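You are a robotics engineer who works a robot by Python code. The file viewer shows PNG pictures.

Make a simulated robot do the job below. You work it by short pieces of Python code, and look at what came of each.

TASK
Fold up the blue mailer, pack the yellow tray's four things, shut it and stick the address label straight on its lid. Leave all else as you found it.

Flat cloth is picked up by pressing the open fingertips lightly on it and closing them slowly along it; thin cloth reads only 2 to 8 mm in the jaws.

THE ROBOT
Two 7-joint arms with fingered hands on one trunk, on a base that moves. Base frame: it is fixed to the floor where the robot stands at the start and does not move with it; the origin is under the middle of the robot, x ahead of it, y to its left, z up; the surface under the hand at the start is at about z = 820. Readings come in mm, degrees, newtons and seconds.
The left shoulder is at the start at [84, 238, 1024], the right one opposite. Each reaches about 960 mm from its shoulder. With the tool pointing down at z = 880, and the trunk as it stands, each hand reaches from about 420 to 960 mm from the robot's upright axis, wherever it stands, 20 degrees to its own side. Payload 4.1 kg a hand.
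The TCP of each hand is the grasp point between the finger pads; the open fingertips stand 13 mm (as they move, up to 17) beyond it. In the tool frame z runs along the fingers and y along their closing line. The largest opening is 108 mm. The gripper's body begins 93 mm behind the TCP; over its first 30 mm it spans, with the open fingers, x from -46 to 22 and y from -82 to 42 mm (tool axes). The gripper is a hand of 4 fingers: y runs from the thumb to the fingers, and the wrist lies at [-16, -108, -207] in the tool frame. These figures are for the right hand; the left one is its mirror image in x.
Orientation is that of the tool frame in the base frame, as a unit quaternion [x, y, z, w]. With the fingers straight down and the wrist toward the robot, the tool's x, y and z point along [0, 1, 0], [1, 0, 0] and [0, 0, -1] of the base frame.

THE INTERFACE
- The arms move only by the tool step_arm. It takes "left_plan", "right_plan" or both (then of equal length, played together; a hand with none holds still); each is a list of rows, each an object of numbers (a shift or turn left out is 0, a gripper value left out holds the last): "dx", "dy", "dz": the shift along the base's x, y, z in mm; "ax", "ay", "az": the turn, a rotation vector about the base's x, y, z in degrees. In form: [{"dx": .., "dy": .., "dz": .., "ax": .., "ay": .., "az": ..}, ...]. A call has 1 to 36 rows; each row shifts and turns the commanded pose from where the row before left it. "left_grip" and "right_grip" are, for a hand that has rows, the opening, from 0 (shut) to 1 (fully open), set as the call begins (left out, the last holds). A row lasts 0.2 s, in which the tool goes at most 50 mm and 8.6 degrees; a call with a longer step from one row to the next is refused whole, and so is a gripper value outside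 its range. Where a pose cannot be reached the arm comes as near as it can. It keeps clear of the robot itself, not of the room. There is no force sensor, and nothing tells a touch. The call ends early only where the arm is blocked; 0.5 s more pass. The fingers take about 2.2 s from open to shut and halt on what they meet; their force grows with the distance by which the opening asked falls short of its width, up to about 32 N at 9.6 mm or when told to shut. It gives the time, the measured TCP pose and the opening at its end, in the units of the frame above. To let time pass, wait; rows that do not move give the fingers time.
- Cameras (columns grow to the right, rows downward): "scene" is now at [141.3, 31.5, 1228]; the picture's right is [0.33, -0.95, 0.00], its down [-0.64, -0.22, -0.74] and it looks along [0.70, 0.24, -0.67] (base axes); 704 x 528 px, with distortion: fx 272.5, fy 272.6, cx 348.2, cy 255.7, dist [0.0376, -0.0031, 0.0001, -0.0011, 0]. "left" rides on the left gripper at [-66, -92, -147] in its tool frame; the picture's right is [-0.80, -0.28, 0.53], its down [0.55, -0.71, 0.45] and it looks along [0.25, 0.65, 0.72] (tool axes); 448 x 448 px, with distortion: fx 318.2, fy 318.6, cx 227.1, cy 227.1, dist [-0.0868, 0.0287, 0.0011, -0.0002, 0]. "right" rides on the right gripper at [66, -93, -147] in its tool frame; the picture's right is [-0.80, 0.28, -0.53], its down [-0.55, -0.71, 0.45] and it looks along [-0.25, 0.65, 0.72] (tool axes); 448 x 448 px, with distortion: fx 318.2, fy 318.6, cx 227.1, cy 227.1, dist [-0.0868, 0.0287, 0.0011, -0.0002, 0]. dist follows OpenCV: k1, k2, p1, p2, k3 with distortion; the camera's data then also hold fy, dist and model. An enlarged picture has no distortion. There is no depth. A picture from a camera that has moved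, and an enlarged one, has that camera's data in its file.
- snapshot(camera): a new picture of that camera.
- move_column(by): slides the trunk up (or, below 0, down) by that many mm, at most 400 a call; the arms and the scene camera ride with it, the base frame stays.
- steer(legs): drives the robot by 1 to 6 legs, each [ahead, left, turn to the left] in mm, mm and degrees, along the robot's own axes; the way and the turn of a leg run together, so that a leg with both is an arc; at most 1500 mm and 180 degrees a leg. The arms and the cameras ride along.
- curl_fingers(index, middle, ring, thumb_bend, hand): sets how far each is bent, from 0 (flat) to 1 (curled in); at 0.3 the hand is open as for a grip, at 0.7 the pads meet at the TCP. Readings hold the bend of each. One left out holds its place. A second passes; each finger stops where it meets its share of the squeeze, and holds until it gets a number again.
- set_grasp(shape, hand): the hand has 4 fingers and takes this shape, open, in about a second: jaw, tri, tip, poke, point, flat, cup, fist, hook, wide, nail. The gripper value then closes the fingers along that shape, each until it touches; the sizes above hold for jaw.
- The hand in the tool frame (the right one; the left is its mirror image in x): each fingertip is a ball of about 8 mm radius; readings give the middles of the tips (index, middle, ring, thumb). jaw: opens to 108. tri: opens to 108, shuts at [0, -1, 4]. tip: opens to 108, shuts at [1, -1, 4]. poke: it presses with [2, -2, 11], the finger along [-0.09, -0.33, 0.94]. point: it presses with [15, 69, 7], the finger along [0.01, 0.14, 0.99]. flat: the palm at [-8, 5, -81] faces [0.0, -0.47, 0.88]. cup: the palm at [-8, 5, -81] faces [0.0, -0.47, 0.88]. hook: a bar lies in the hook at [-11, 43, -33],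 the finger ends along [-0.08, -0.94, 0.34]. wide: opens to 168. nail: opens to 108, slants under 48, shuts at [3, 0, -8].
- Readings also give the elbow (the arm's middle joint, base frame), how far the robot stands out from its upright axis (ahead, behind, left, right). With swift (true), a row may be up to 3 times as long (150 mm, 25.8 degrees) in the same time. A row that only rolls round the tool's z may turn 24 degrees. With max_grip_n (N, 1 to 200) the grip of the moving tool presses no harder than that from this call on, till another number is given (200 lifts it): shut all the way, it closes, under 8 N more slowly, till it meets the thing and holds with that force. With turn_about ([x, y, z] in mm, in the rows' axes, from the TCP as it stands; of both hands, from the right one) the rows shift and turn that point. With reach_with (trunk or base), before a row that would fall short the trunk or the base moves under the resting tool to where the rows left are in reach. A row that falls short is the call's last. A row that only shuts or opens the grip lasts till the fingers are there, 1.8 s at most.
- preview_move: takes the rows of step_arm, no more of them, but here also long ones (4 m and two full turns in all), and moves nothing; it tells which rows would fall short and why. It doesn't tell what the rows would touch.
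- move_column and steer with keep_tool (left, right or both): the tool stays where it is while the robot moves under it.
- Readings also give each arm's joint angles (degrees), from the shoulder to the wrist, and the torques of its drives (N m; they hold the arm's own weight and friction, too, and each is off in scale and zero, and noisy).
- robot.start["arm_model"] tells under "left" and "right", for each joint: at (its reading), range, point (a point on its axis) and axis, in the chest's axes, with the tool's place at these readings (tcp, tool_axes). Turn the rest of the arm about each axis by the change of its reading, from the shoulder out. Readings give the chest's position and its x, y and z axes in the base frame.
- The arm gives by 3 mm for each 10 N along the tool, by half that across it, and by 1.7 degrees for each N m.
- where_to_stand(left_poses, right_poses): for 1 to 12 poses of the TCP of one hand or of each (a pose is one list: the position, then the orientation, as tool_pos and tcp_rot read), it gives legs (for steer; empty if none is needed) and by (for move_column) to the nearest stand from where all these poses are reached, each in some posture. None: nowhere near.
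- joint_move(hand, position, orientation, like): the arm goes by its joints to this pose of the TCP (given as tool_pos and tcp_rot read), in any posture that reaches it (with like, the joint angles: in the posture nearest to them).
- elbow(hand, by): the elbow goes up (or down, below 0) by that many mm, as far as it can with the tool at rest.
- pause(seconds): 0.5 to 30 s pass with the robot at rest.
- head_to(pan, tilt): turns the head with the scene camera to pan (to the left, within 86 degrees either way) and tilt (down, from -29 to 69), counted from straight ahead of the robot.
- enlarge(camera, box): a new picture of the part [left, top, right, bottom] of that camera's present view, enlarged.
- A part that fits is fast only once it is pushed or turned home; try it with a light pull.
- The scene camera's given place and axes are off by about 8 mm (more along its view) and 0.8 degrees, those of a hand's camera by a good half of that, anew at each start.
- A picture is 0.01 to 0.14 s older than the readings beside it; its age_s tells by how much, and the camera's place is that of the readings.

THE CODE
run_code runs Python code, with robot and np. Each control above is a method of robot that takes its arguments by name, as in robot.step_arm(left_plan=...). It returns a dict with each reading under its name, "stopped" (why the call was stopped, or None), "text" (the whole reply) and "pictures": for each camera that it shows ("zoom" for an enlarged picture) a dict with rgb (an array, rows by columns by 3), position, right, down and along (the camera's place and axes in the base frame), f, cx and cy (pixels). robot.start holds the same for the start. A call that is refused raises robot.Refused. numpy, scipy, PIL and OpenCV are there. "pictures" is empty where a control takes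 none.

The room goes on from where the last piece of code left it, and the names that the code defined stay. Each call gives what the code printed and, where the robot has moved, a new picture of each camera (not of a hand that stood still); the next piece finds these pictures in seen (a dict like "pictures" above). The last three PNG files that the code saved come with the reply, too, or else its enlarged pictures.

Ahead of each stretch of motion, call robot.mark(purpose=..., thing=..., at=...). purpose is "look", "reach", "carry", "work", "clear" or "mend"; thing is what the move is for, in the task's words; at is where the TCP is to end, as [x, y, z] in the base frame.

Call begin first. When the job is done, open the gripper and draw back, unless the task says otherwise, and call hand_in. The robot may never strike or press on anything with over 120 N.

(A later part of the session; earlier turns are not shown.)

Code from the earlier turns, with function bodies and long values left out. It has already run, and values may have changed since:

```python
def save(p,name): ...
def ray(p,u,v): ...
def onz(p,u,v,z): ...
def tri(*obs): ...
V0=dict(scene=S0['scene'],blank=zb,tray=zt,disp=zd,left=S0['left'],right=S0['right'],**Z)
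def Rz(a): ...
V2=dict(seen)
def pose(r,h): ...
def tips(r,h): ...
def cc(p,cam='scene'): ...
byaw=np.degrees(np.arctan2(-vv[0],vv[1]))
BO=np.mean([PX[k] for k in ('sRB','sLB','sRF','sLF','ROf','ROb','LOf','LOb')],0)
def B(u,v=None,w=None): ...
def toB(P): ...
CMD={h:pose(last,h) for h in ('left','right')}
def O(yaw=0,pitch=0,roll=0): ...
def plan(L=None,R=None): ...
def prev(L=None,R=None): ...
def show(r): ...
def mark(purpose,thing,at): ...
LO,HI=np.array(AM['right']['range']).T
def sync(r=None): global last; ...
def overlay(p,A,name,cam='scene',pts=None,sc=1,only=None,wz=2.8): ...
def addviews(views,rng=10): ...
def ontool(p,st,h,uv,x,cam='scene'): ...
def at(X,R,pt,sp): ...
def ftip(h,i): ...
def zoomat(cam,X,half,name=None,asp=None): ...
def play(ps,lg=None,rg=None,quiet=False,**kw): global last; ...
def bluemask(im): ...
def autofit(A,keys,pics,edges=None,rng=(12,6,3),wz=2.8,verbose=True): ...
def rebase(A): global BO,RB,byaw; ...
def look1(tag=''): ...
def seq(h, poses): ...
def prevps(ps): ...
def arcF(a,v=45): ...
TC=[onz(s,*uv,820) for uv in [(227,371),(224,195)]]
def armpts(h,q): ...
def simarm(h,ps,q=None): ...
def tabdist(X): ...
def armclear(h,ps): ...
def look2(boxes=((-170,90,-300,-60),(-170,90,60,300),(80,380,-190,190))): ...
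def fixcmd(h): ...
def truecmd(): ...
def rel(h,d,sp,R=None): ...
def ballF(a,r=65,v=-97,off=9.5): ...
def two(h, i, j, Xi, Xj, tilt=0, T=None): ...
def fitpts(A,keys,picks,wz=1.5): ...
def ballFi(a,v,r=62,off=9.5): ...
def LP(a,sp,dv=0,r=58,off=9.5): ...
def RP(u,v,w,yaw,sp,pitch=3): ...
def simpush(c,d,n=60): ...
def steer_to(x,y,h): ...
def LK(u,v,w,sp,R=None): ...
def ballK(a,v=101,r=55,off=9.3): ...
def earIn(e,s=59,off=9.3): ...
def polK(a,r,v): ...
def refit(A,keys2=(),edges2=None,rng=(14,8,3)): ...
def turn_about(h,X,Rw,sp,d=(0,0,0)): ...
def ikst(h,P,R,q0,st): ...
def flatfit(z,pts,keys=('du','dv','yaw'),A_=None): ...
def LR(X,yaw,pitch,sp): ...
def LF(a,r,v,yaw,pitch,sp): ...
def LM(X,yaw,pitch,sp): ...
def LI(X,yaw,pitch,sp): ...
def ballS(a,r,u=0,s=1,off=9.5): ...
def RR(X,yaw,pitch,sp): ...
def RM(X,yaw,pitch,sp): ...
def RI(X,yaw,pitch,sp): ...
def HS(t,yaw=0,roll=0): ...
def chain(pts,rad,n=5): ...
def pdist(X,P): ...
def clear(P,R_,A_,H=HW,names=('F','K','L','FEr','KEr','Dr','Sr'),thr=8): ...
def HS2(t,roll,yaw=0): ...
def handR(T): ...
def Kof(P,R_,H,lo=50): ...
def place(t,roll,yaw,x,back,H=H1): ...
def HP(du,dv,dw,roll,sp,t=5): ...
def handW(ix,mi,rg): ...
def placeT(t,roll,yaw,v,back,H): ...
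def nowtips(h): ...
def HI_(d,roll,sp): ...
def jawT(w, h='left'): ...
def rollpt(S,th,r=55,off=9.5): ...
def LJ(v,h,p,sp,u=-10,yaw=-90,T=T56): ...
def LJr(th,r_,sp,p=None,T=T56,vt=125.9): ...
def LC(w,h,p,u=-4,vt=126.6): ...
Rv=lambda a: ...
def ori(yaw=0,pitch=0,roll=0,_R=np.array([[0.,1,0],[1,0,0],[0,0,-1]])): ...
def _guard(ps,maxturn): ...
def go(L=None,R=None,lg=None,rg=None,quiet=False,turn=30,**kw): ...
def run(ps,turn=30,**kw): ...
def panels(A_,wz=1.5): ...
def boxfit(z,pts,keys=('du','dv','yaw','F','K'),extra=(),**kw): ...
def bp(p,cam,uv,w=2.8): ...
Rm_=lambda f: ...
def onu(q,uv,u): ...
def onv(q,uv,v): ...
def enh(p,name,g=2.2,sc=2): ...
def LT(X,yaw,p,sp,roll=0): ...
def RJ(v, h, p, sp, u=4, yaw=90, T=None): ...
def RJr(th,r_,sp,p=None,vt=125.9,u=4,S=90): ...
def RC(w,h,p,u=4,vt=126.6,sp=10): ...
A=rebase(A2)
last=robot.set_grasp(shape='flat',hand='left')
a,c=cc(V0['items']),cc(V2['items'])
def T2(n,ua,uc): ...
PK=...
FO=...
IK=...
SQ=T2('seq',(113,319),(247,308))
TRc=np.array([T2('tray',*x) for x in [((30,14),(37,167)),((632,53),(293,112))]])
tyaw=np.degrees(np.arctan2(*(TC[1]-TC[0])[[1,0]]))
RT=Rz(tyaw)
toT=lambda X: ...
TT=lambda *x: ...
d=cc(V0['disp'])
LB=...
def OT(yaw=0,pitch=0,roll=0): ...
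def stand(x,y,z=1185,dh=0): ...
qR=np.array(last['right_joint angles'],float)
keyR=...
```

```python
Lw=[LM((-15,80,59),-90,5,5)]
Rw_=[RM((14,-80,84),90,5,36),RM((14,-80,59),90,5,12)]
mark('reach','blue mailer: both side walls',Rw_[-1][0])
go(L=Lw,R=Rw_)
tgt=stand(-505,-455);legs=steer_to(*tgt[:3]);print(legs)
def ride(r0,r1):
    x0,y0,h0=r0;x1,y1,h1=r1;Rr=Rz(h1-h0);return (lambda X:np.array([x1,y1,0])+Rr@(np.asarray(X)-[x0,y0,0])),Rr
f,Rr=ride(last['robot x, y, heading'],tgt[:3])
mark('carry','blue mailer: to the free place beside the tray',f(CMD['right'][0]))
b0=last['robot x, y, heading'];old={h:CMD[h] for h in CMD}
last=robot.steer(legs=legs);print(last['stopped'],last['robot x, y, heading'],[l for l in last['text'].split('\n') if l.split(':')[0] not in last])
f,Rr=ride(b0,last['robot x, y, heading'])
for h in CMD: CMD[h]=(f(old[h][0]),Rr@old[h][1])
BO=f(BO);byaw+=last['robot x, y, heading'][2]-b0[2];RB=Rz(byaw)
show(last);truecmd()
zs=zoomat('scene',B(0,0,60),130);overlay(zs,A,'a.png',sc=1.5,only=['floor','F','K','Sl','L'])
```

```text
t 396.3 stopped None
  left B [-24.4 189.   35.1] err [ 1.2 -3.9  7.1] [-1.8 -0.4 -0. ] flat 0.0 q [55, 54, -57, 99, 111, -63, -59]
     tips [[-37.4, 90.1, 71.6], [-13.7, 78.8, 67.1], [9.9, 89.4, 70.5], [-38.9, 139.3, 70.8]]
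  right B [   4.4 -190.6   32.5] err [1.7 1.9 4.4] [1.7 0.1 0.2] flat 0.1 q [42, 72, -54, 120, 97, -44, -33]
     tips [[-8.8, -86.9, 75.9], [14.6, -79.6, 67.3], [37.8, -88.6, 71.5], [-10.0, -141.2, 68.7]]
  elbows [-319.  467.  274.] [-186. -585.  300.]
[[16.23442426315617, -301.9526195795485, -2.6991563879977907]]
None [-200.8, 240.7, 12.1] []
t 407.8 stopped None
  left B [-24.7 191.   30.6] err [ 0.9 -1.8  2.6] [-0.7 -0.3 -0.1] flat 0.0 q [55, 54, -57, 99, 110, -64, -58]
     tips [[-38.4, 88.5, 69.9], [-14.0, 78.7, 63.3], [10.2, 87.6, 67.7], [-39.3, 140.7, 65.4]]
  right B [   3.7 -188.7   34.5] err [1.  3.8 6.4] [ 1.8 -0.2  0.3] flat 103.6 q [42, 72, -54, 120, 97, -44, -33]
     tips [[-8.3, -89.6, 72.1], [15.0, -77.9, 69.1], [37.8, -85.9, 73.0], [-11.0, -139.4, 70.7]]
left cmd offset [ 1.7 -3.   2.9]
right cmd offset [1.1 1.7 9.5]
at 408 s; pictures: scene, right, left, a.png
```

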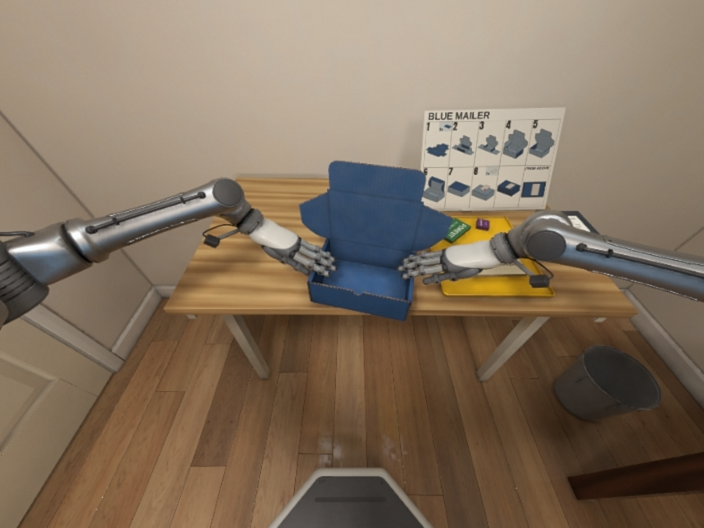

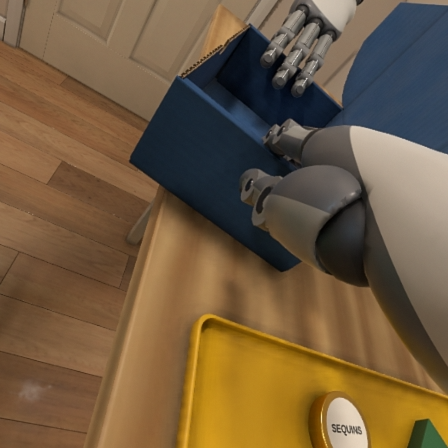

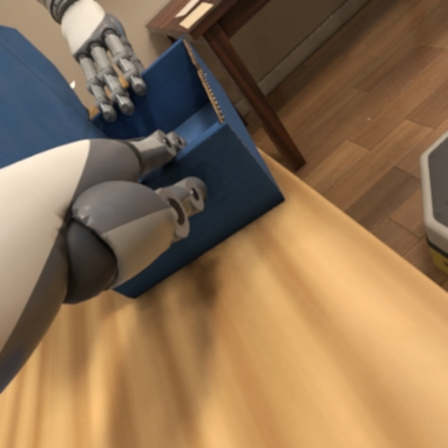

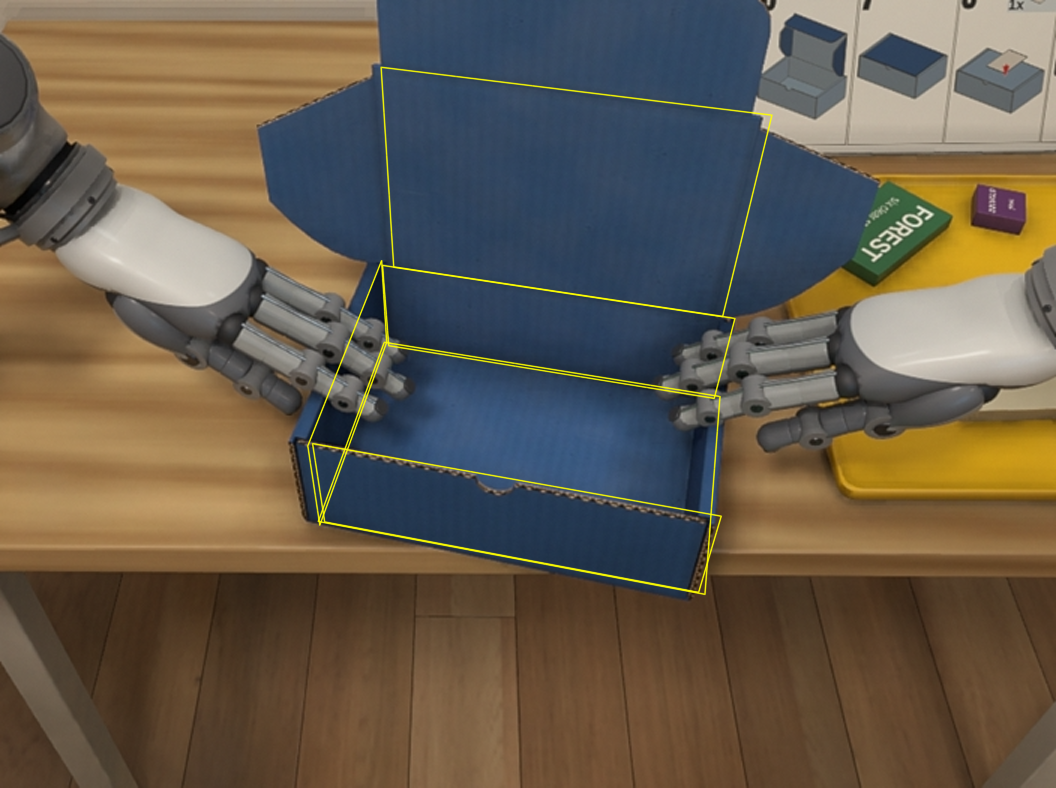

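```python
sync(last)
z=zoomat('scene',B(-20,0,50),75,'a.png');enh(z,'a.png',1.3,1.5)
```

```text
at 408 s; pictures: a.png
```

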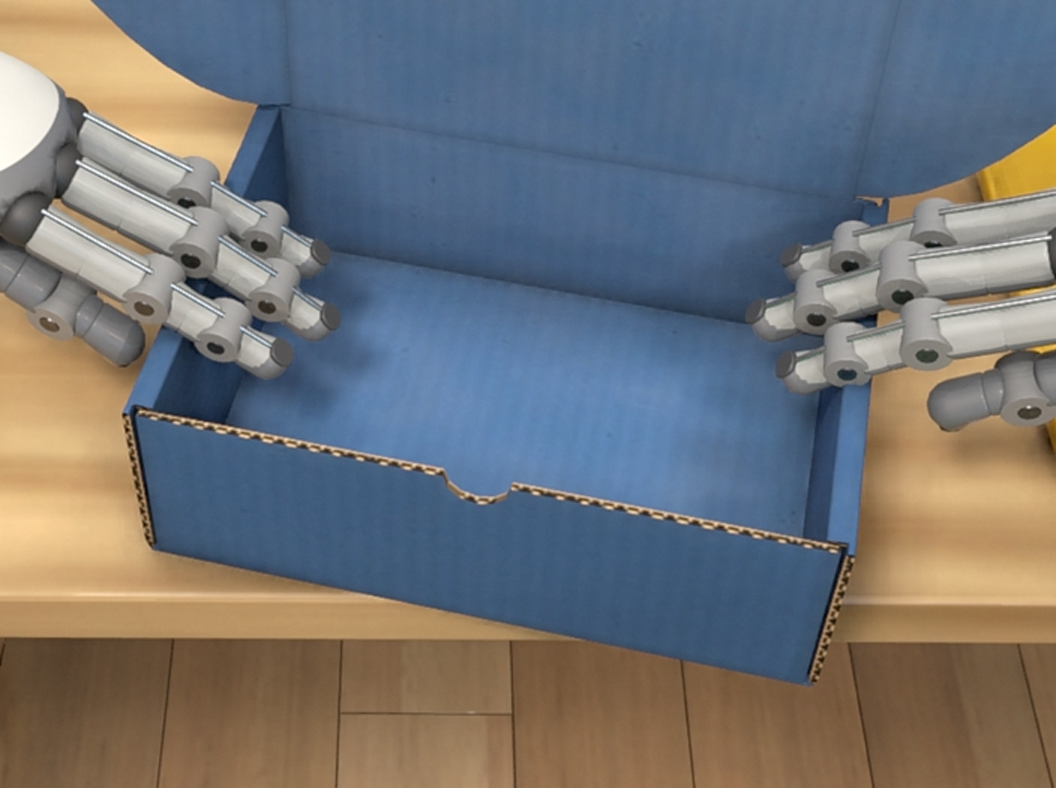

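```python
A.update(Sl=90,Sr=90,Tl=90,Tr=90,Il=90,Ir=90,FEr=90,KEr=90)
def bf(z,d,keys=('du','dv','yaw','F'),sc=1.5,**kw): return fitpts({**A,**kw},list(keys),[(z,'scene',n,i,((uv[0]+.5)/sc-.5,(uv[1]+.5)/sc-.5)) for (n,i),uv in d.items()])
A=rebase(bf(z,{('F',2):(136,410),('F',1):(843,550),('Sl',1):(126,415),('Sl',0):(151,545),('Sr',1):(851,556),('Sr',0):(815,681),('Sr',2):(886,199)}))
print(toT(BO),byaw)
goal=TT(172,-482,0);dyaw=tyaw-byaw
def rig(h,t,dz): 
    Rr=Rz(dyaw*t);P,R_=CMD[h];return (BO+(goal-BO)*t+Rr@(P-BO)+[0,0,dz],Rr@R_)
ts=[0,0.1,0.28,0.5,0.72,0.9,1.0]
ps={h:[rig(h,t,-8) for t in ts] for h in ('left','right')}
print(prevps(ps)[:40],armclear('left',ps['left']),armclear('right',ps['right']))
mark('carry','blue mailer: to the free place beside the tray',ps['right'][-1][0])
run(ps)
BO=goal;byaw=tyaw;RB=Rz(byaw)
z=zoomat('scene',B(-20,0,50),75,'a.png');enh(z,'a.png',1.3,1.5)
```

```text
{'du': -1.3, 'dv': 6.0, 'yaw': -1.1, 'F': 89.9} [ 1.2  0.8 -1.2 -0.4  0.6 -1.1  0.3  1.1 -0.  -1.  -0.8  1.4  0.  -0.4]
[  69.85 -479.81    0.  ] -1.5889888460800163
every row is in reach
left fingertips at (218, array([ 51.,  46., -48.,  90.,  99., -65., -50.])) (219, array([ 53.,  47., -43.,  76., 106., -74., -65.]))
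t 409.8 stopped None
  left B [ 32.6 190.4  26. ] err [ 0.8 -4.1  3.4] [-1.  -0.3 -0.1] flat 0.0 q [56, 50, -57, 91, 106, -58, -51]
     tips [[43.9, 88.8, 66.1], [69.7, 85.5, 60.5], [92.4, 100.1, 65.4], [30.6, 138.6, 61.7]]
  right B [ 151.1 -164.9   32.1] err [-1.6  1.6  5.6] [2.2 0.1 0.7] flat 0.3 q [56, 51, -50, 77, 114, -69, -68]
     tips [[113.7, -73.8, 74.3], [133.5, -56.4, 71.0], [159.2, -59.9, 74.2], [124.2, -122.5, 70.0]]
  elbows [-307.  439.  267.] [ -89. -473.  267.]
at 410 s; pictures: scene, right, left, a.png
```

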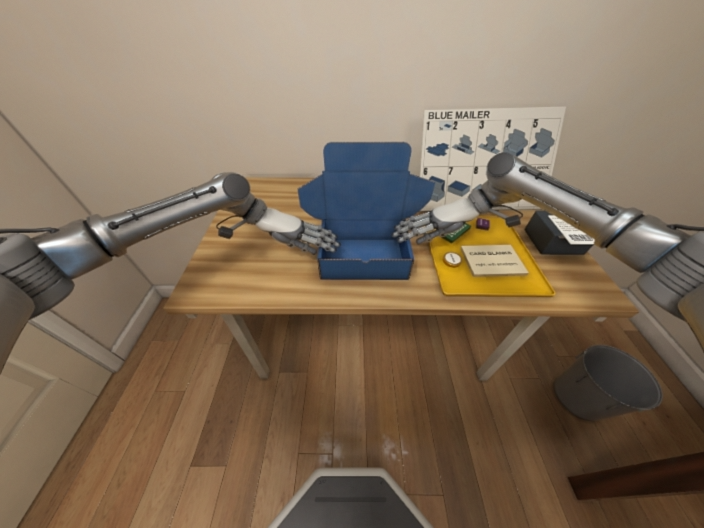

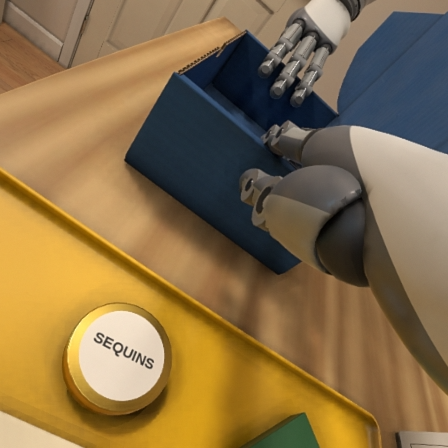

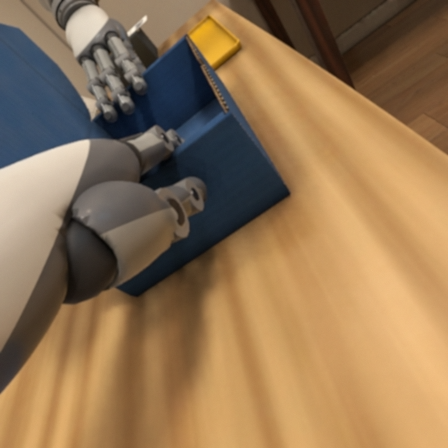

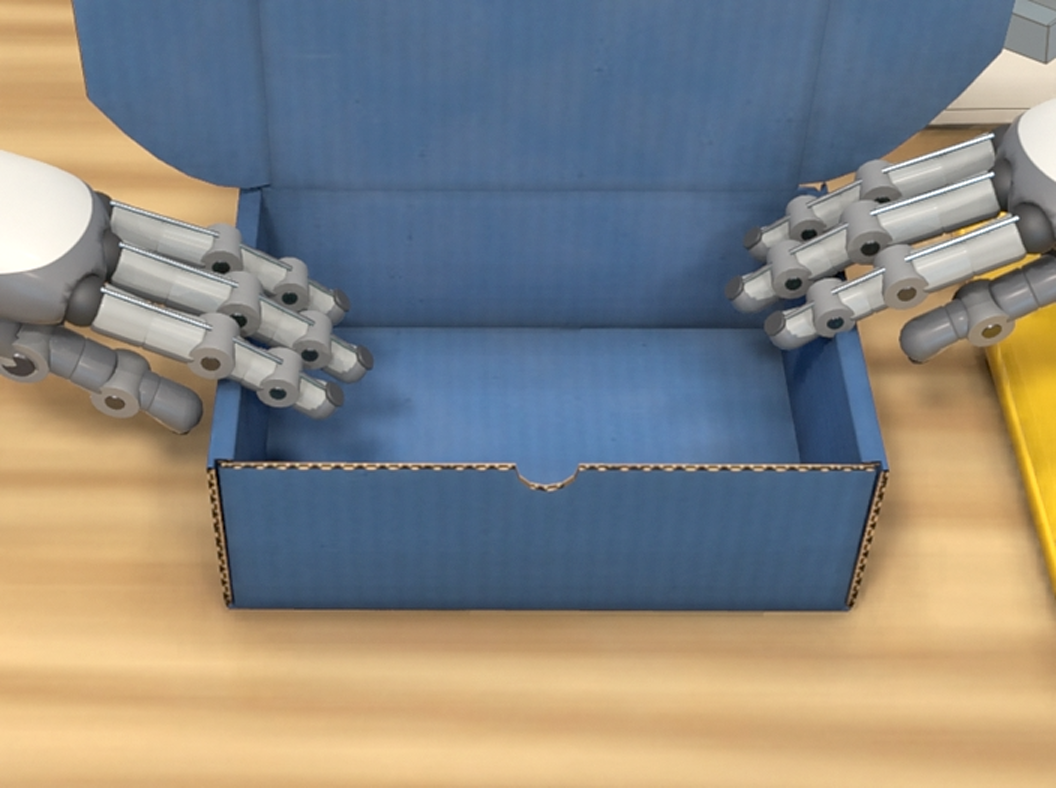

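```python
A=rebase(bf(z,{('F',2):(220,464),('F',1):(878,466),('Sl',1):(211,470),('Sl',0):(228,604),('Sr',1):(884,472),('Sr',0):(851,606),('Sl',2):(240,189)}))
print(toT(BO),byaw)
V3={'items':zoomat('scene',TT(210,-810,15),62,'a.png'),'pack':zoomat('scene',PK.mean(0),38,'b.png'),'disp':zoomat('scene',LB.mean(0),42,'c.png')}
```

```text
{'du': -5.7, 'dv': -0.8, 'yaw': 0.5, 'F': 90.5} [ 0.8  0.7 -1.7 -0.2  0.2 -0.5  0.2  2.3  0.4 -1.4 -0.6  1.3  0.7 -2.1]
[ 166.32 -482.79    0.  ] 12.004724314330527
at 410 s; pictures: a.png, b.png, c.png
```

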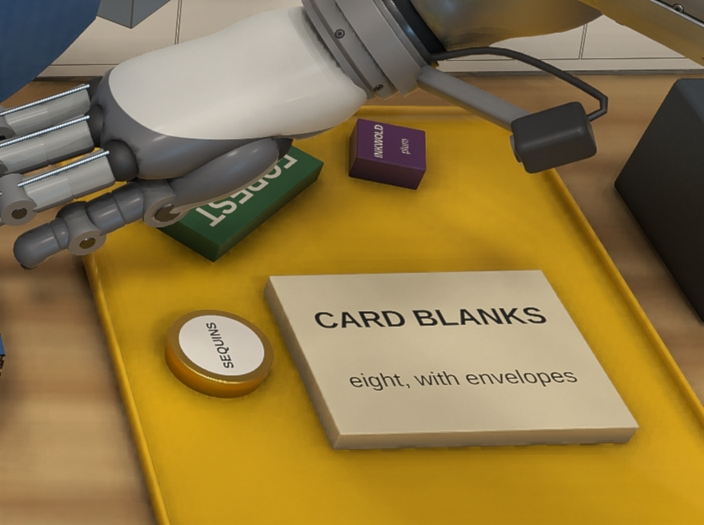

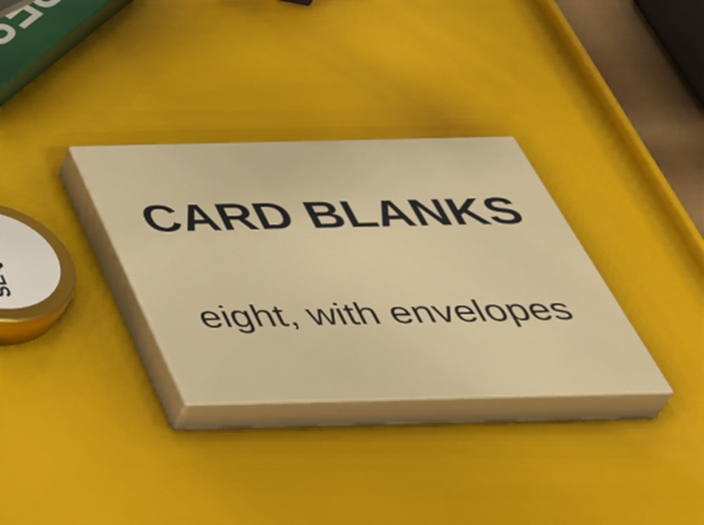

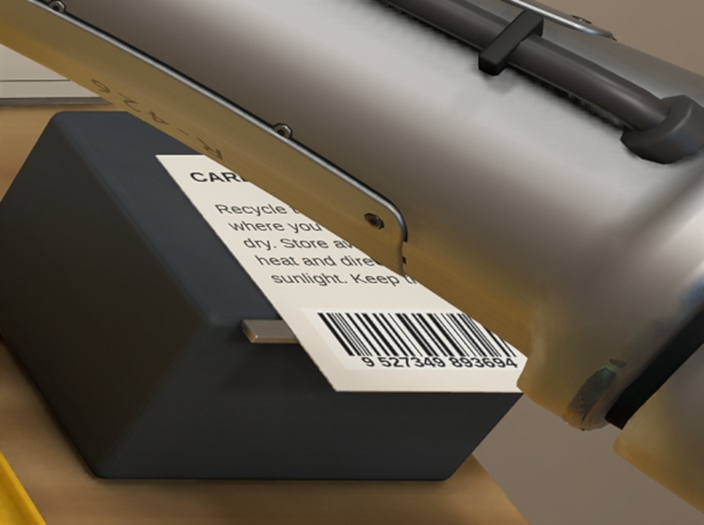

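```python
q=cc(V3['pack'])
uvs=[(70,147),(513,137),(673,393),(184,406)]
PK2=np.array([onz(q,*uv,836.6) for uv in uvs]);print(toT(PK2).round(1),np.linalg.norm(np.roll(PK2,-1,0)-PK2,axis=1).round(1))
for uv,ua,uc in zip(uvs,[(217,236),(595,258),(665,486),(225,456)],[(243,252),(387,212),(504,302),(354,347)]):
    X,e=tri((q,*uv),(a,*ua),(c,*uc));print(toT(X).round(1),e)
for uv,P in [((176,429),PK2[3]),((656,417),PK2[2])]:
    o,d_=ray(q,*uv);t=((P-o)@RT[:,0])/(d_@RT[:,0]);print(toT(o+t*d_).round(1))
qi=cc(V3['items'])
print('ink',toT([onz(qi,*uv,839) for uv in [(357,120),(425,131),(425,170),(355,157)]]).round(1))
print('tin',toT(onz(qi,221,346,835.6)).round(1),toT([onz(qi,*uv,835.6) for uv in [(167,338),(273,355)]]).round(1))
print('forest',toT([onz(qi,*uv,836) for uv in [(214,243),(323,161)]]).round(1))
print(toT(toB(BO)*0+BO), toT(B(0,0,0)))
```

```text
[[ 201.9 -763.5   16.6]
 [ 207.4 -902.5   16.6]
 [ 103.1 -906.3   16.6]
 [  97.3 -766.7   16.6]] [139.1 104.3 139.7 104.7]
[ 201.9 -763.5   16.5] [0.1, 0.7, 0.6]
[ 205.7 -901.9   17.8] [0.5, 0.3, 0.3]
[ 103.5 -906.7   15.4] [0.6, 0.0, 0.5]
[  98.  -766.8   16.9] [0.7, 1.3, 2.0]
[  97.3 -767.7    6.4]
[ 103.1 -906.4    6. ]
ink [[ 325.9 -845.7   19. ]
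 [ 316.3 -880.5   19. ]
 [ 282.8 -868.9   19. ]
 [ 293.5 -834.5   19. ]]
tin [ 154.  -726.9   15.6] [[ 159.2 -701.9   15.6]
 [ 148.2 -750.5   15.6]]
forest [[ 227.1 -741.7   16. ]
 [ 293.6 -818.    16. ]]
[ 166.32 -482.79    0.  ] [ 166.32 -482.79    0.  ]
at 410 s; pictures: none, as the robot has not moved
```

```python
def below(q,uv,P):
    o,d_=ray(q,*uv);t=np.linalg.lstsq(d_[:2,None],(P-o)[:2],rcond=None)[0][0];return toT(o+t*d_).round(1)
print('forest',below(a,(165,211),FO[3]),below(a,(77,135),FO[0]),below(qi,(214,260),FO[3]))
print('ink',below(a,(471,144),IK[2]),below(a,(387,122),IK[3]),below(qi,(418,189),IK[2]))
print('pack',below(a,(223,474),PK2[3]),below(a,(657,506),PK2[2]))
zr=zoomat('right',TT(154,-727,10),70);enh(zr,'a.png',1.1,1.5)
z=zoomat('scene',TT(98,-767,10),12);enh(z,'b.png',1.1,1.3)
```

```text
forest [ 226.1 -744.     4.2] [ 268.2 -705.8    4.7] [ 225.6 -744.2    5.3]
ink [ 283.2 -869.4    4.7] [ 293.6 -835.8    4.6] [ 282.6 -870.     5.6]
pack [  97.3 -766.9    6.2] [ 102.7 -906.9    5.7]
at 410 s; pictures: a.png, b.png
```

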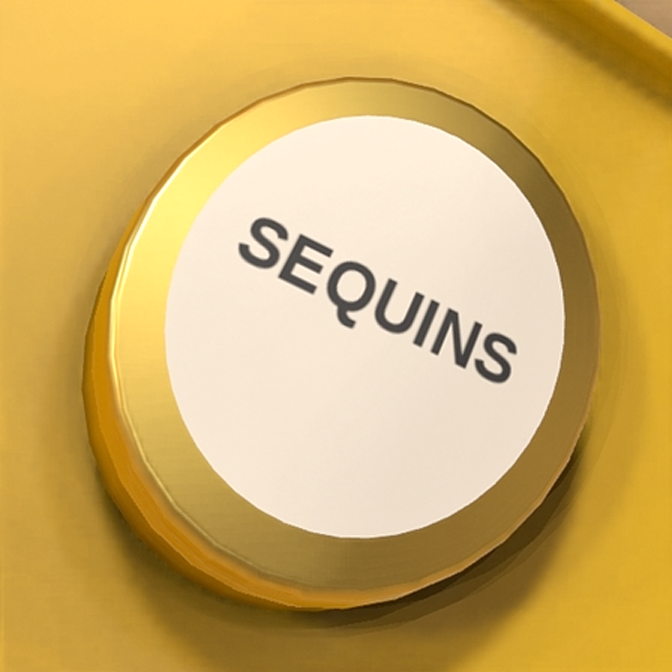

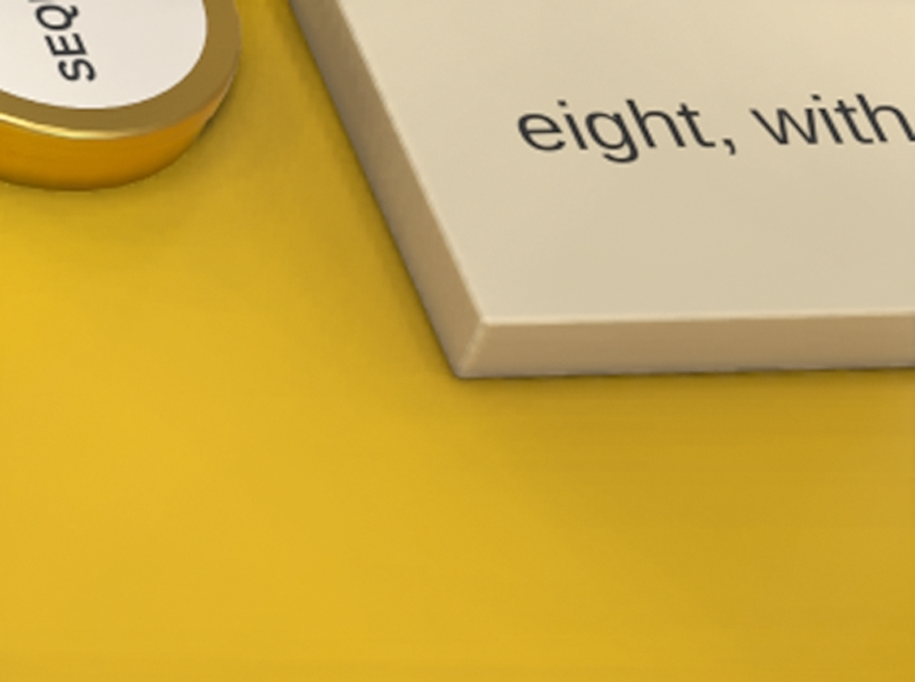

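```python
def handsph(h,T):
    T=np.array(T,float).copy();s=-1 if h=='left' else 1;T[:,0]*=s;S=[];N=[]
    def add(n,p,r): S.append([*p,r]);N.append(n)
    for n,M,t,l1,l2 in zip(('ix','md','rg'),np.array([[11,31,-84],[-10,35,-87],[-32,32,-83.]]),T[:3],(47,53,47),(46,51,46)):
        d=t-M;L=np.linalg.norm(d);e=d/L;nrm=np.array([0,e[2],-e[1]]);a_=min(l1,(l1*l1-l2*l2+L*L)/(2*L));P=M+e*a_+nrm*np.sqrt(max(l1*l1-a_*a_,0))
        for k,(p,r) in enumerate([(M,11),((M+P)/2,9),(P,10),((P*2+t)/3+nrm*1.5,8.5),((P+2*t)/3+nrm*1.5,8.5),(t,7.5)]): add(n+str(k),p,r)
    M=np.array([2,-42,-108.]);t=T[3];d=t-M;L=np.linalg.norm(d);e=d/L;nrm=np.array([0,-e[2],e[1]]);l=62;P=(M+t)/2+nrm*np.sqrt(max(l*l-L*L/4,0))*0.8
    for k,(p,r) in enumerate([(M,17),((M+P)/2,17),(P,13),((2*P+t)/3,10),((P+2*t)/3,10),(t,8)]): add('th'+str(k),p,r)
    for x in (5,-13,-31):
        for k,(y,z) in enumerate([(14,-102),(-12,-117),(-38,-134)]): add('palm',(x,y,z),19)
    add('cuff',(-14,-62,-155),32);add('cuff',(-15,-82,-178),36);add('wrist',(-16,-108,-207),48);add('cam',(68,-98,-153),22)
    S=np.array(S);S[:,0]*=s;return S,N
def ptpoly(X,Q):
    n=np.cross(Q[1]-Q[0],Q[-1]-Q[0]);n=n/np.linalg.norm(n);d=(X-Q[0])@n;Pp=X-d[:,None]*n
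    ins=np.ones(len(X),bool);de=np.full(len(X),1e9)
    for a_,b_ in zip(Q,np.roll(Q,-1,0)):
        e=b_-a_;ins&=(np.cross(e,Pp-a_)@n>=-1e-6);t=np.clip((X-a_)@e/(e@e),0,1);de=np.minimum(de,np.linalg.norm(X-a_-t[:,None]*e,axis=1))
    return np.where(ins,np.abs(d),de)
def clear(h,ps,T=None,Aa=None,skip=('FEl','FEr','KEl','KEr'),ign=(),extra=None,full=False):
    out=[]
    for i,(P,R_,*_) in enumerate(ps):
        Ti=last[h+'_fingertips'] if T is None else (T[i] if isinstance(T,list) else T)
        S,N=handsph(h,Ti);X=toB(P+S[:,:3]@R_.T);Pn=dict(panels(A if Aa is None else (Aa[i] if isinstance(Aa,list) else Aa)));Pn.update(extra or {})
        best=(1e9,)
        for n,Q in Pn.items():
            if n in skip: continue
            d=ptpoly(X,Q)-S[:,3]-1.4
            for j in np.argsort(d):
                if (N[j],n) in ign or (N[j][:2],n) in ign: continue
                if d[j]<best[0]: best=(round(float(d[j])),N[j],n)
                break
        out.append(best)
    return out
A.update(Dl=29,Dr=-1,L=-0.5,K=91,U=0)
PKc=PK2.mean(0);pkyaw=np.degrees(np.arctan2(*((PK2[0]-PK2[3]+PK2[1]-PK2[2])[[1,0]])))-tyaw;print(toT(PKc),pkyaw)
Rg=OT(pkyaw,0.7);Pg=PKc+Rg[:,0]*5;Pg[2]=820+16.5
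Rw_=[rel('right',(0,-8,30),22),(TT(160,-790,75),OT(72,3),45),(Pg+[0,0,45],Rg,45)]
Lw=[rel('left',(0,6,26),14),LT((-45,250,80),-80,5,12)]
ps=plan(Lw,Rw_);print(len(ps['right']),prev(Lw,Rw_)[1][:40],armclear('right',ps['right']));print(clear('right',ps['right']));print(clear('left',ps['left']))
```

```text
[ 152.43 -834.75   16.6 ] 1.8822640086059064
13 every row is in reach
left fingertips at (240, array([ 35.,  69., -44., 111.,  44., -61.,  52.]))
[(3, 'ix5', 'Ir'), (6, 'md5', 'Tr'), (24, 'rg5', 'Dr'), (53, 'md5', 'Dr'), (56, 'md5', 'Dr'), (65, 'md5', 'Dr'), (73, 'ix5', 'Dr'), (83, 'ix5', 'Dr'), (95, 'ix5', 'Dr'), (109, 'ix4', 'Dr'), (124, 'ix4', 'Dr'), (139, 'ix3', 'Dr'), (153, 'ix2', 'Dr')]
[(-3, 'ix3', 'Tl'), (3, 'ix4', 'Il'), (8, 'ix4', 'Il'), (9, 'rg5', 'Tl'), (6, 'rg5', 'Tl'), (7, 'rg5', 'Tl'), (6, 'md5', 'Tl'), (8, 'md5', 'Il'), (11, 'md5', 'Tl'), (15, 'md5', 'Tl'), (20, 'md5', 'Sl'), (26, 'md5', 'Tl'), (30, 'rg4', 'Dl')]
at 410 s; pictures: scene
```

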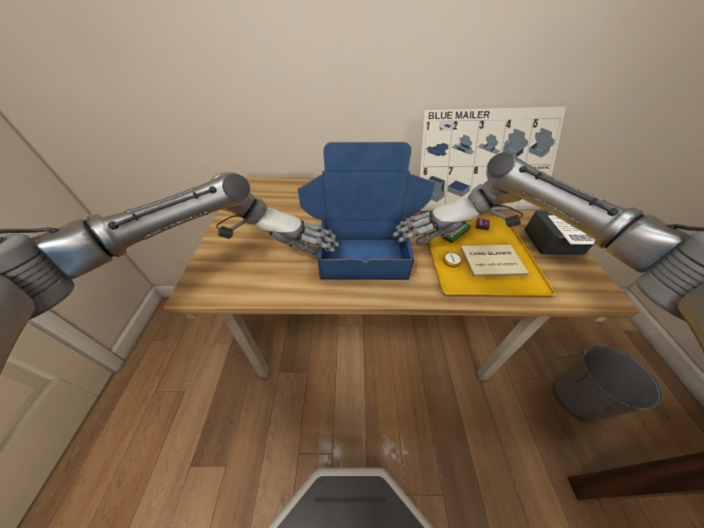

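```python
Rw_=[rel('right',(0,-6,42),22),(TT(160,-790,85),OT(72,3),45),(Pg+[0,0,42],Rg,45)]
Lw=[rel('left',(0,4,44),14),LT((-45,245,88),-85,5,10)]
ps=plan(Lw,Rw_);print(min(clear('right',ps['right'])[1:]),min(clear('left',ps['left'])[1:]))
mark('reach','card blanks pack',Pg)
go(L=Lw,R=Rw_,turn=100,quiet=True)
last=robot.set_grasp(shape='wide',hand='right')
go(R=[(Pg+[0,0,22],Rg,12),(Pg+[0,0,2],Rg,7)],rg=0.70,max_grip_n=12)
print(toT(tips(last,'right')).round(1),last['right_fingertips'])
zs=zoomat('scene',PKc,45,'a.png');pr=robot.snapshot(camera='right')['pictures']['right'];enh(pr,'b.png',1.1,2)
```

```text
(15, 'rg5', 'Dr') (6, 'ix4', 'Il')
t 416.4 stopped None
  left B [-43.2 244.5  87.5] err [ 1.8 -0.5 -0.5] [0.  0.2 0.3] flat 103.7 q [56, 63, -54, 102, 109, -59, -44]
     tips [[-47.0, 143.8, 121.8], [-22.2, 134.1, 118.4], [2.0, 144.6, 122.8], [-52.3, 193.0, 122.1]]
  right B [ -17.2 -347.1   18.3] err [-0.1 -0.3 -0.2] [ 0.1 -0.1 -0.1] wide 119.5 q [37, 71, -55, 110, 39, -52, 59]
     tips [[49.5, -337.0, 18.8], [48.4, -355.4, 17.7], [50.7, -373.0, 22.7], [-85.3, -356.3, 19.4]]
  elbows [-329.  559.  313.] [-424. -539.  277.]
[[ 218.8 -819.4   18.8]
 [ 217.8 -837.7   17.7]
 [ 220.3 -855.4   22.7]
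 [  84.2 -839.9   19.4]] [[8.6, 66.9, 0.5], [-9.7, 65.4, 1.5], [-27.4, 67.4, -3.5], [-7.8, -68.2, -2.1]]
at 416 s; pictures: scene, right, left, a.png, b.png
```

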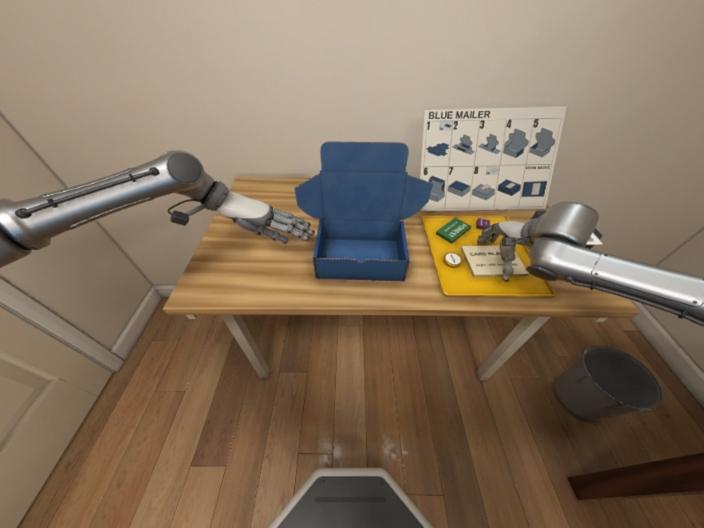

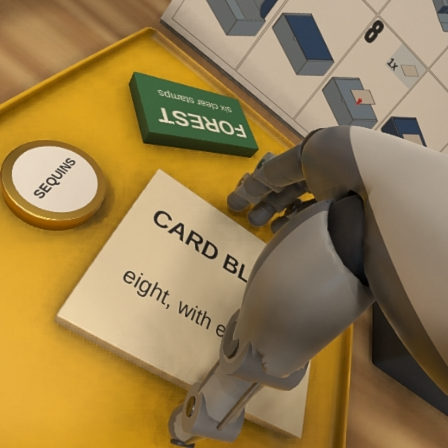

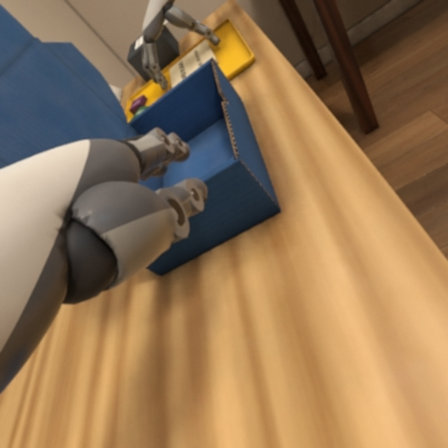

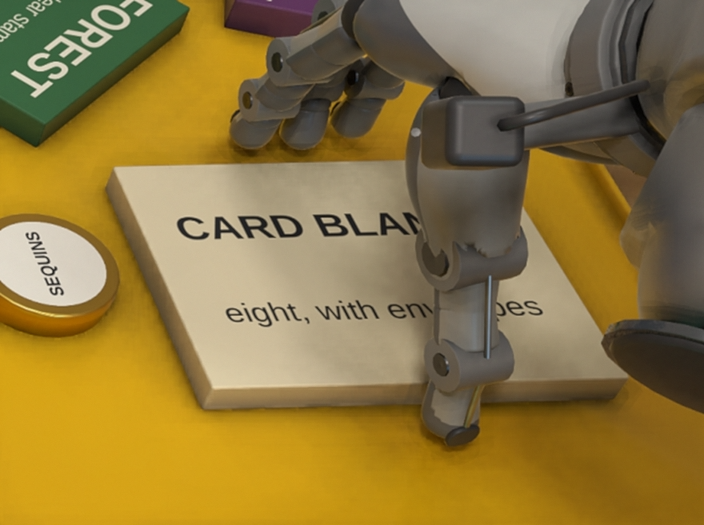

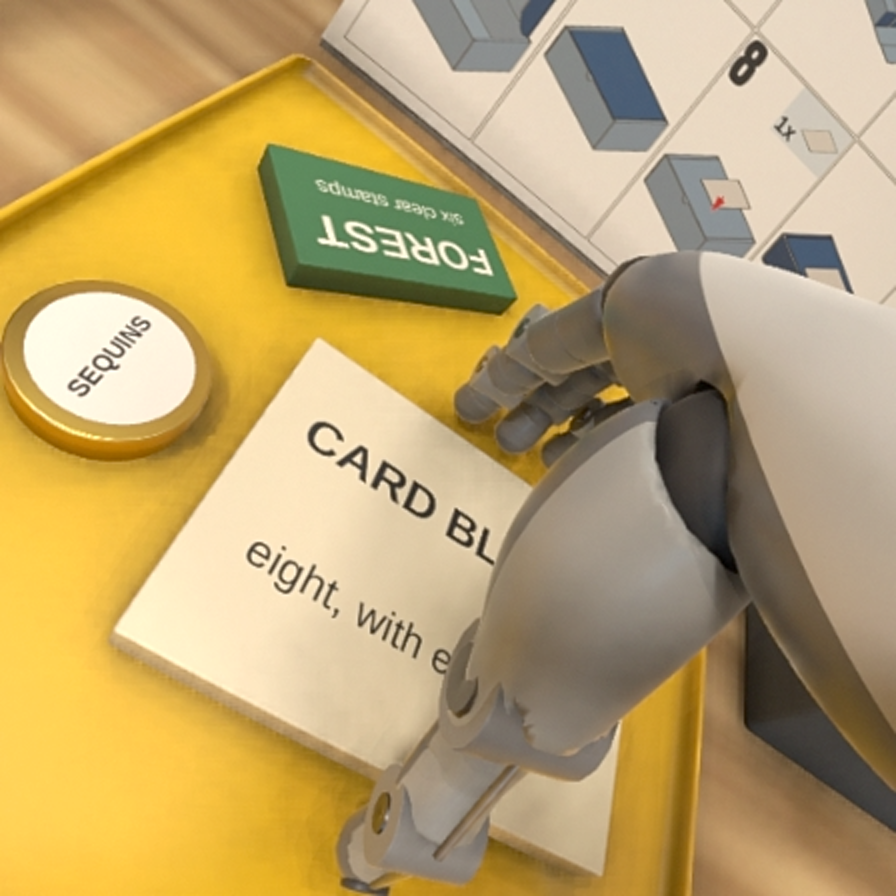

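```python
mark('reach','card blanks pack',Pg-[0,0,1])
run(seq('right',[(Pg-[0,0,1.5],Rg)]*4),rg=0.0,max_grip_n=14)
print(toT(tips(last,'right')).round(1),last['right_fingertips'])
zs=zoomat('scene',PKc,45,'a.png')
z=zoomat('scene',B(-20,0,50),75);enh(z,'b.png',1.3,1.5)
```

```text
t 417.7 stopped None
  left B [-43.3 244.6  87.5] err [ 1.7 -0.4 -0.5] [0.  0.2 0.1] flat 103.7 q [56, 63, -54, 102, 109, -59, -44]
     tips [[-47.3, 143.9, 121.8], [-22.6, 134.2, 118.5], [1.6, 144.7, 122.8], [-52.6, 193.2, 122.1]]
  right B [ -14.8 -347.    16. ] err [ 2.3 -0.1  1. ] [ 0.1 -0.3 -0.2] wide 103.8 q [37, 71, -55, 110, 38, -52, 59]
     tips [[35.0, -337.5, 10.7], [40.4, -356.8, 13.3], [39.9, -371.8, 16.0], [-82.8, -355.9, 15.9]]
  elbows [-329.  559.  313.] [-423. -538.  277.]
[[ 204.3 -820.    10.7]
 [ 209.9 -839.3   13.3]
 [ 209.5 -854.2   16. ]
 [  86.7 -839.4   15.9]] [[8.4, 49.9, 6.2], [-11.0, 55.0, 3.6], [-25.9, 54.2, 0.9], [-7.6, -68.1, -1.1]]
at 418 s; pictures: scene, right, a.png, b.png
```

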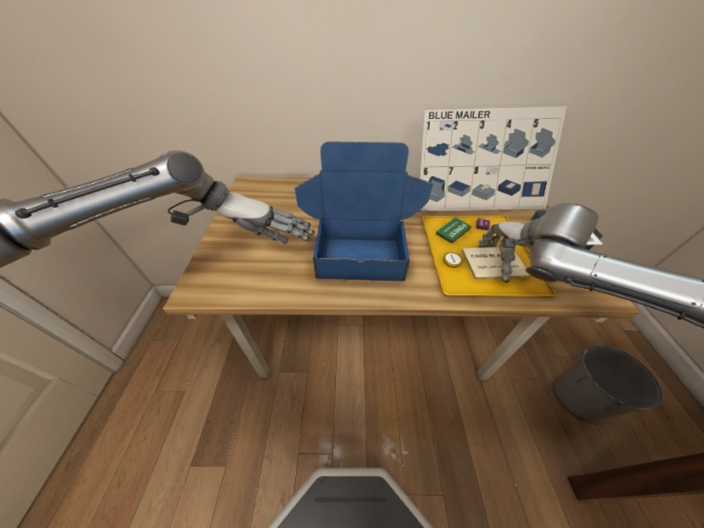

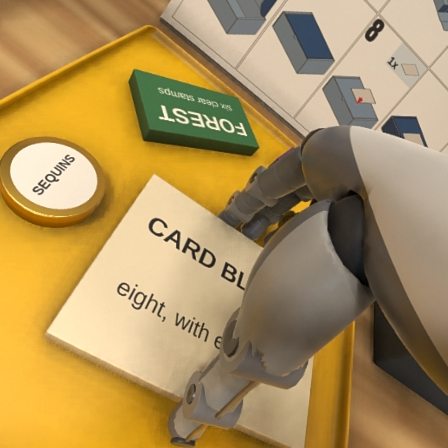

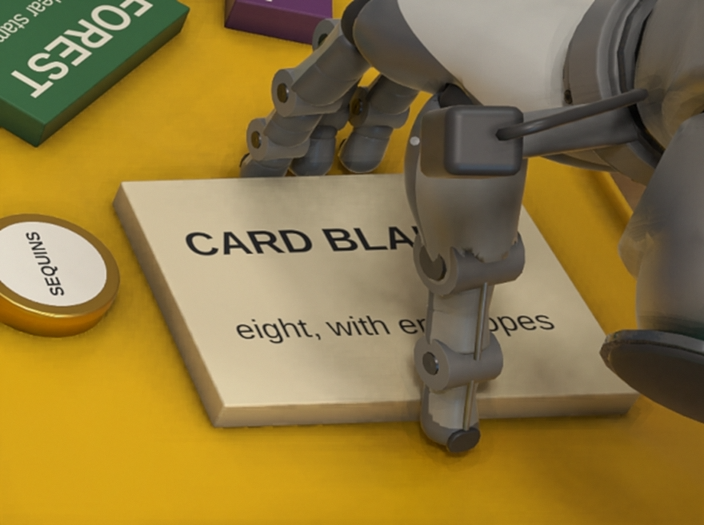

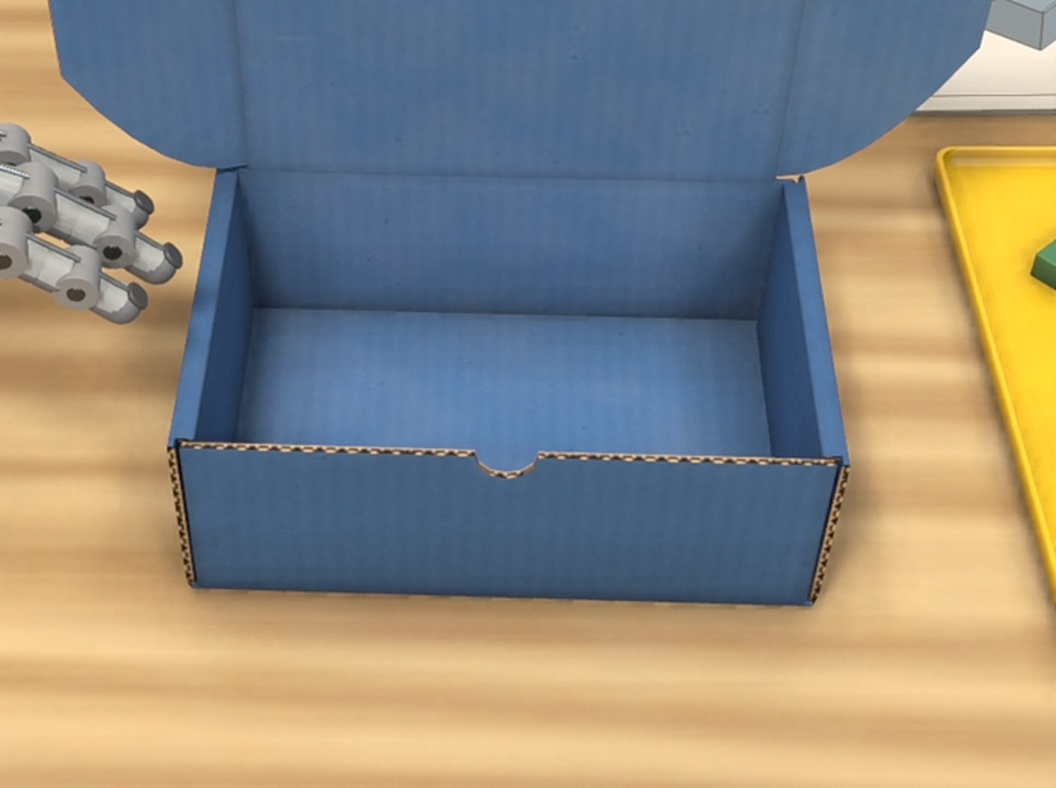

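```python
A=rebase(bf(z,{('F',2):(178,443),('F',1):(841,461),('Sl',1):(172,448),('Sl',0):(191,584),('Sr',1):(846,466),('Sr',0):(815,602),('Sl',2):(220,170),('Sr',2):(803,177)}))
print(toT(BO),byaw)
print('floor back corners',bp(z,'scene',(255/1.5,307/1.5)),bp(z,'scene',(756/1.5,320/1.5)))
q=cc(zs);PK3=np.array([onz(q,*uv,836.6) for uv in [(122,182),(224,406),(638,393)]]);print(toT(PK3).round(1))
mark('carry','card blanks pack',B(0,0,14))
go(R=[(Pg+[0,0,8],Rg,5),(Pg+[0,0,30],Rg,14)])
zs=zoomat('scene',PKc,45,'a.png')
```

```text
{'du': 0.8, 'dv': 8.7, 'yaw': -2.1, 'F': 90.7} [ 2.   0.6 -1.9  0.1  0.2 -0.2  0.4  1.7  0.3 -0.5 -0.5  1.4  0.4 -2.5 -0.8 -0.3]
[ 167.   -474.08    0.  ] 9.941989384589291
floor back corners [ 76.  106.8   2.8] [  75.2 -107.5    2.8]
[[ 194.2 -764.    16.6]
 [  89.9 -768.4   16.6]
 [  96.5 -906.4   16.6]]
t 419.0 stopped None
  left B [-52.4 234.1  87.5] err [ 1.9 -0.4 -0.5] [0.  0.2 0.1] flat 103.7 q [57, 63, -54, 102, 109, -59, -44]
     tips [[-52.7, 133.4, 121.8], [-27.6, 124.5, 118.5], [-3.9, 135.9, 122.8], [-59.7, 182.4, 122.1]]
  right B [  -5.2 -358.1   45.3] err [-0.1 -2.2 -1.2] [-0.  -0.2 -0.2] wide 100.2 q [40, 74, -55, 112, 42, -53, 59]
     tips [[45.7, -346.4, 42.1], [48.0, -363.5, 42.8], [50.4, -380.9, 45.3], [-67.1, -369.5, 44.7]]
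  elbows [-348.  538.  314.] [-404. -563.  299.]
at 419 s; pictures: scene, right, a.png
```

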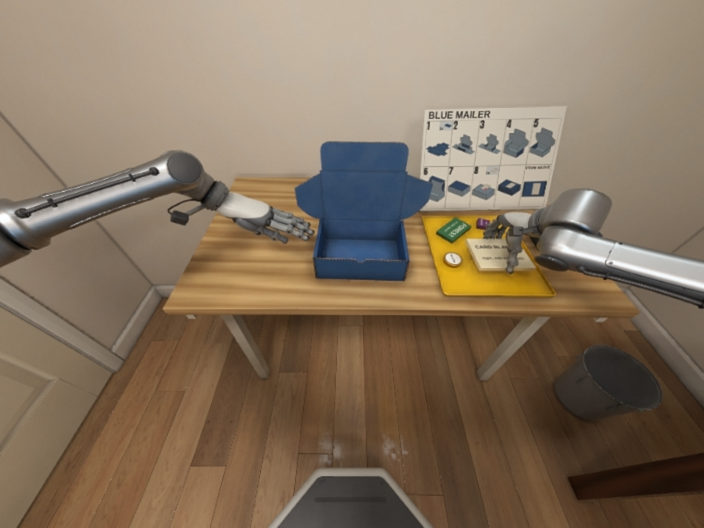

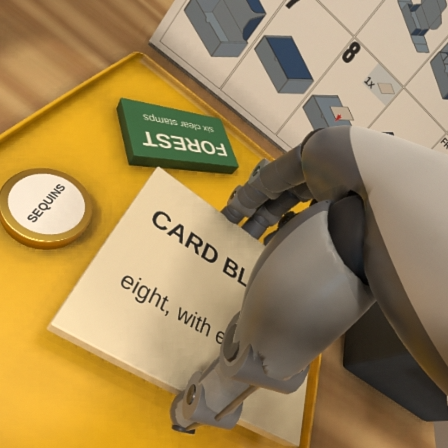

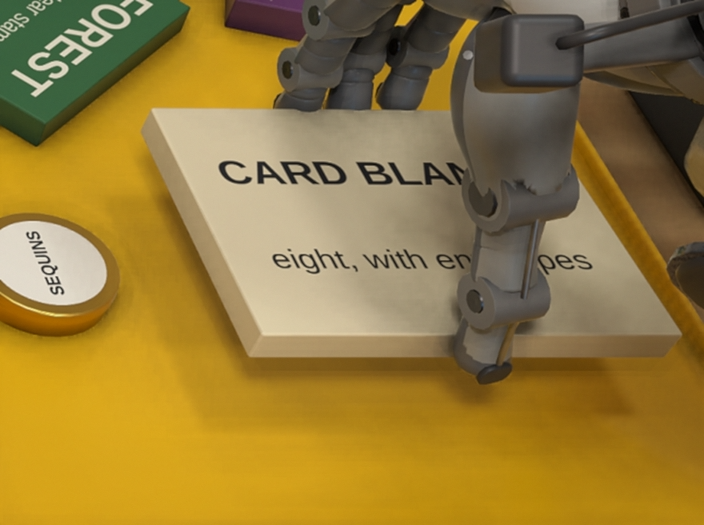

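```python
pr=robot.snapshot(camera='right')['pictures']['right'];q=cc(zs);qr=cc(pr,'right')
P0,R0_=pose(last,'right')
for us,ur in [((153,108),(159,167)),((260,334),(48,326))]:
    X,e=tri((q,*us),(qr,*ur));print(toT(X).round(1),((X-P0)@R0_).round(1),e)
Q=np.array([onz(q,*uv,820+46.5) for uv in [(153,108),(260,334),(681,334)]]);Qt=(Q-P0)@R0_;print(Qt.round(1),last['right_fingertips'])
for u in (-4,-2,0,2):
    for p in (0.7,3):
        print(u,p,clear('right',[(B(u,3,h),O(0,p)) for h in (100,80,60,40,20,13)],ign=[(n,'floor') for n in ('ix','md','rg','th')]))
```

```text
[ 195.3 -764.6   51.7] [66.1 45.3 -5.7] [0.1, 0.1]
[  89.7 -768.7   51.4] [ 65.  -60.4  -7.1] [0.8, 0.8]
[[ 62.8  50.5  -0.4]
 [ 62.3 -55.5  -2.1]
 [-71.8 -58.4  -2.1]] [[8.8, 51.4, 4.0], [-8.4, 52.8, 3.3], [-25.9, 54.2, 0.9], [-7.9, -62.4, -0.4]]
-4 0.7 [(0, 'md2', 'L'), (0, 'th5', 'F'), (-6, 'th4', 'F'), (-11, 'th3', 'F'), (-11, 'th2', 'F'), (-11, 'th2', 'F')]
-4 3 [(2, 'md2', 'L'), (0, 'th5', 'F'), (-7, 'th4', 'F'), (-11, 'th3', 'F'), (-11, 'th3', 'F'), (-11, 'th3', 'F')]
-2 0.7 [(-2, 'md2', 'L'), (-2, 'md2', 'L'), (-4, 'th4', 'F'), (-9, 'th3', 'F'), (-13, 'th2', 'F'), (-13, 'th2', 'F')]
-2 3 [(0, 'md2', 'L'), (0, 'md2', 'L'), (-5, 'th4', 'F'), (-10, 'th3', 'F'), (-10, 'th2', 'F'), (-11, 'th2', 'F')]
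0 0.7 [(-4, 'md2', 'L'), (-4, 'md2', 'L'), (-4, 'md2', 'L'), (-7, 'th3', 'F'), (-14, 'th2', 'F'), (-14, 'th2', 'F')]
0 3 [(-2, 'md2', 'L'), (-2, 'md2', 'L'), (-3, 'th4', 'F'), (-8, 'th3', 'F'), (-12, 'th2', 'F'), (-13, 'th2', 'F')]
2 0.7 [(-6, 'md2', 'L'), (-6, 'md2', 'L'), (-6, 'md2', 'L'), (-6, 'md2', 'L'), (-12, 'th2', 'F'), (-12, 'th2', 'F')]
2 3 [(-4, 'md2', 'L'), (-4, 'md2', 'L'), (-4, 'md2', 'L'), (-6, 'th3', 'F'), (-14, 'th2', 'F'), (-14, 'th2', 'F')]
at 419 s; pictures: none, as the robot has not moved
```

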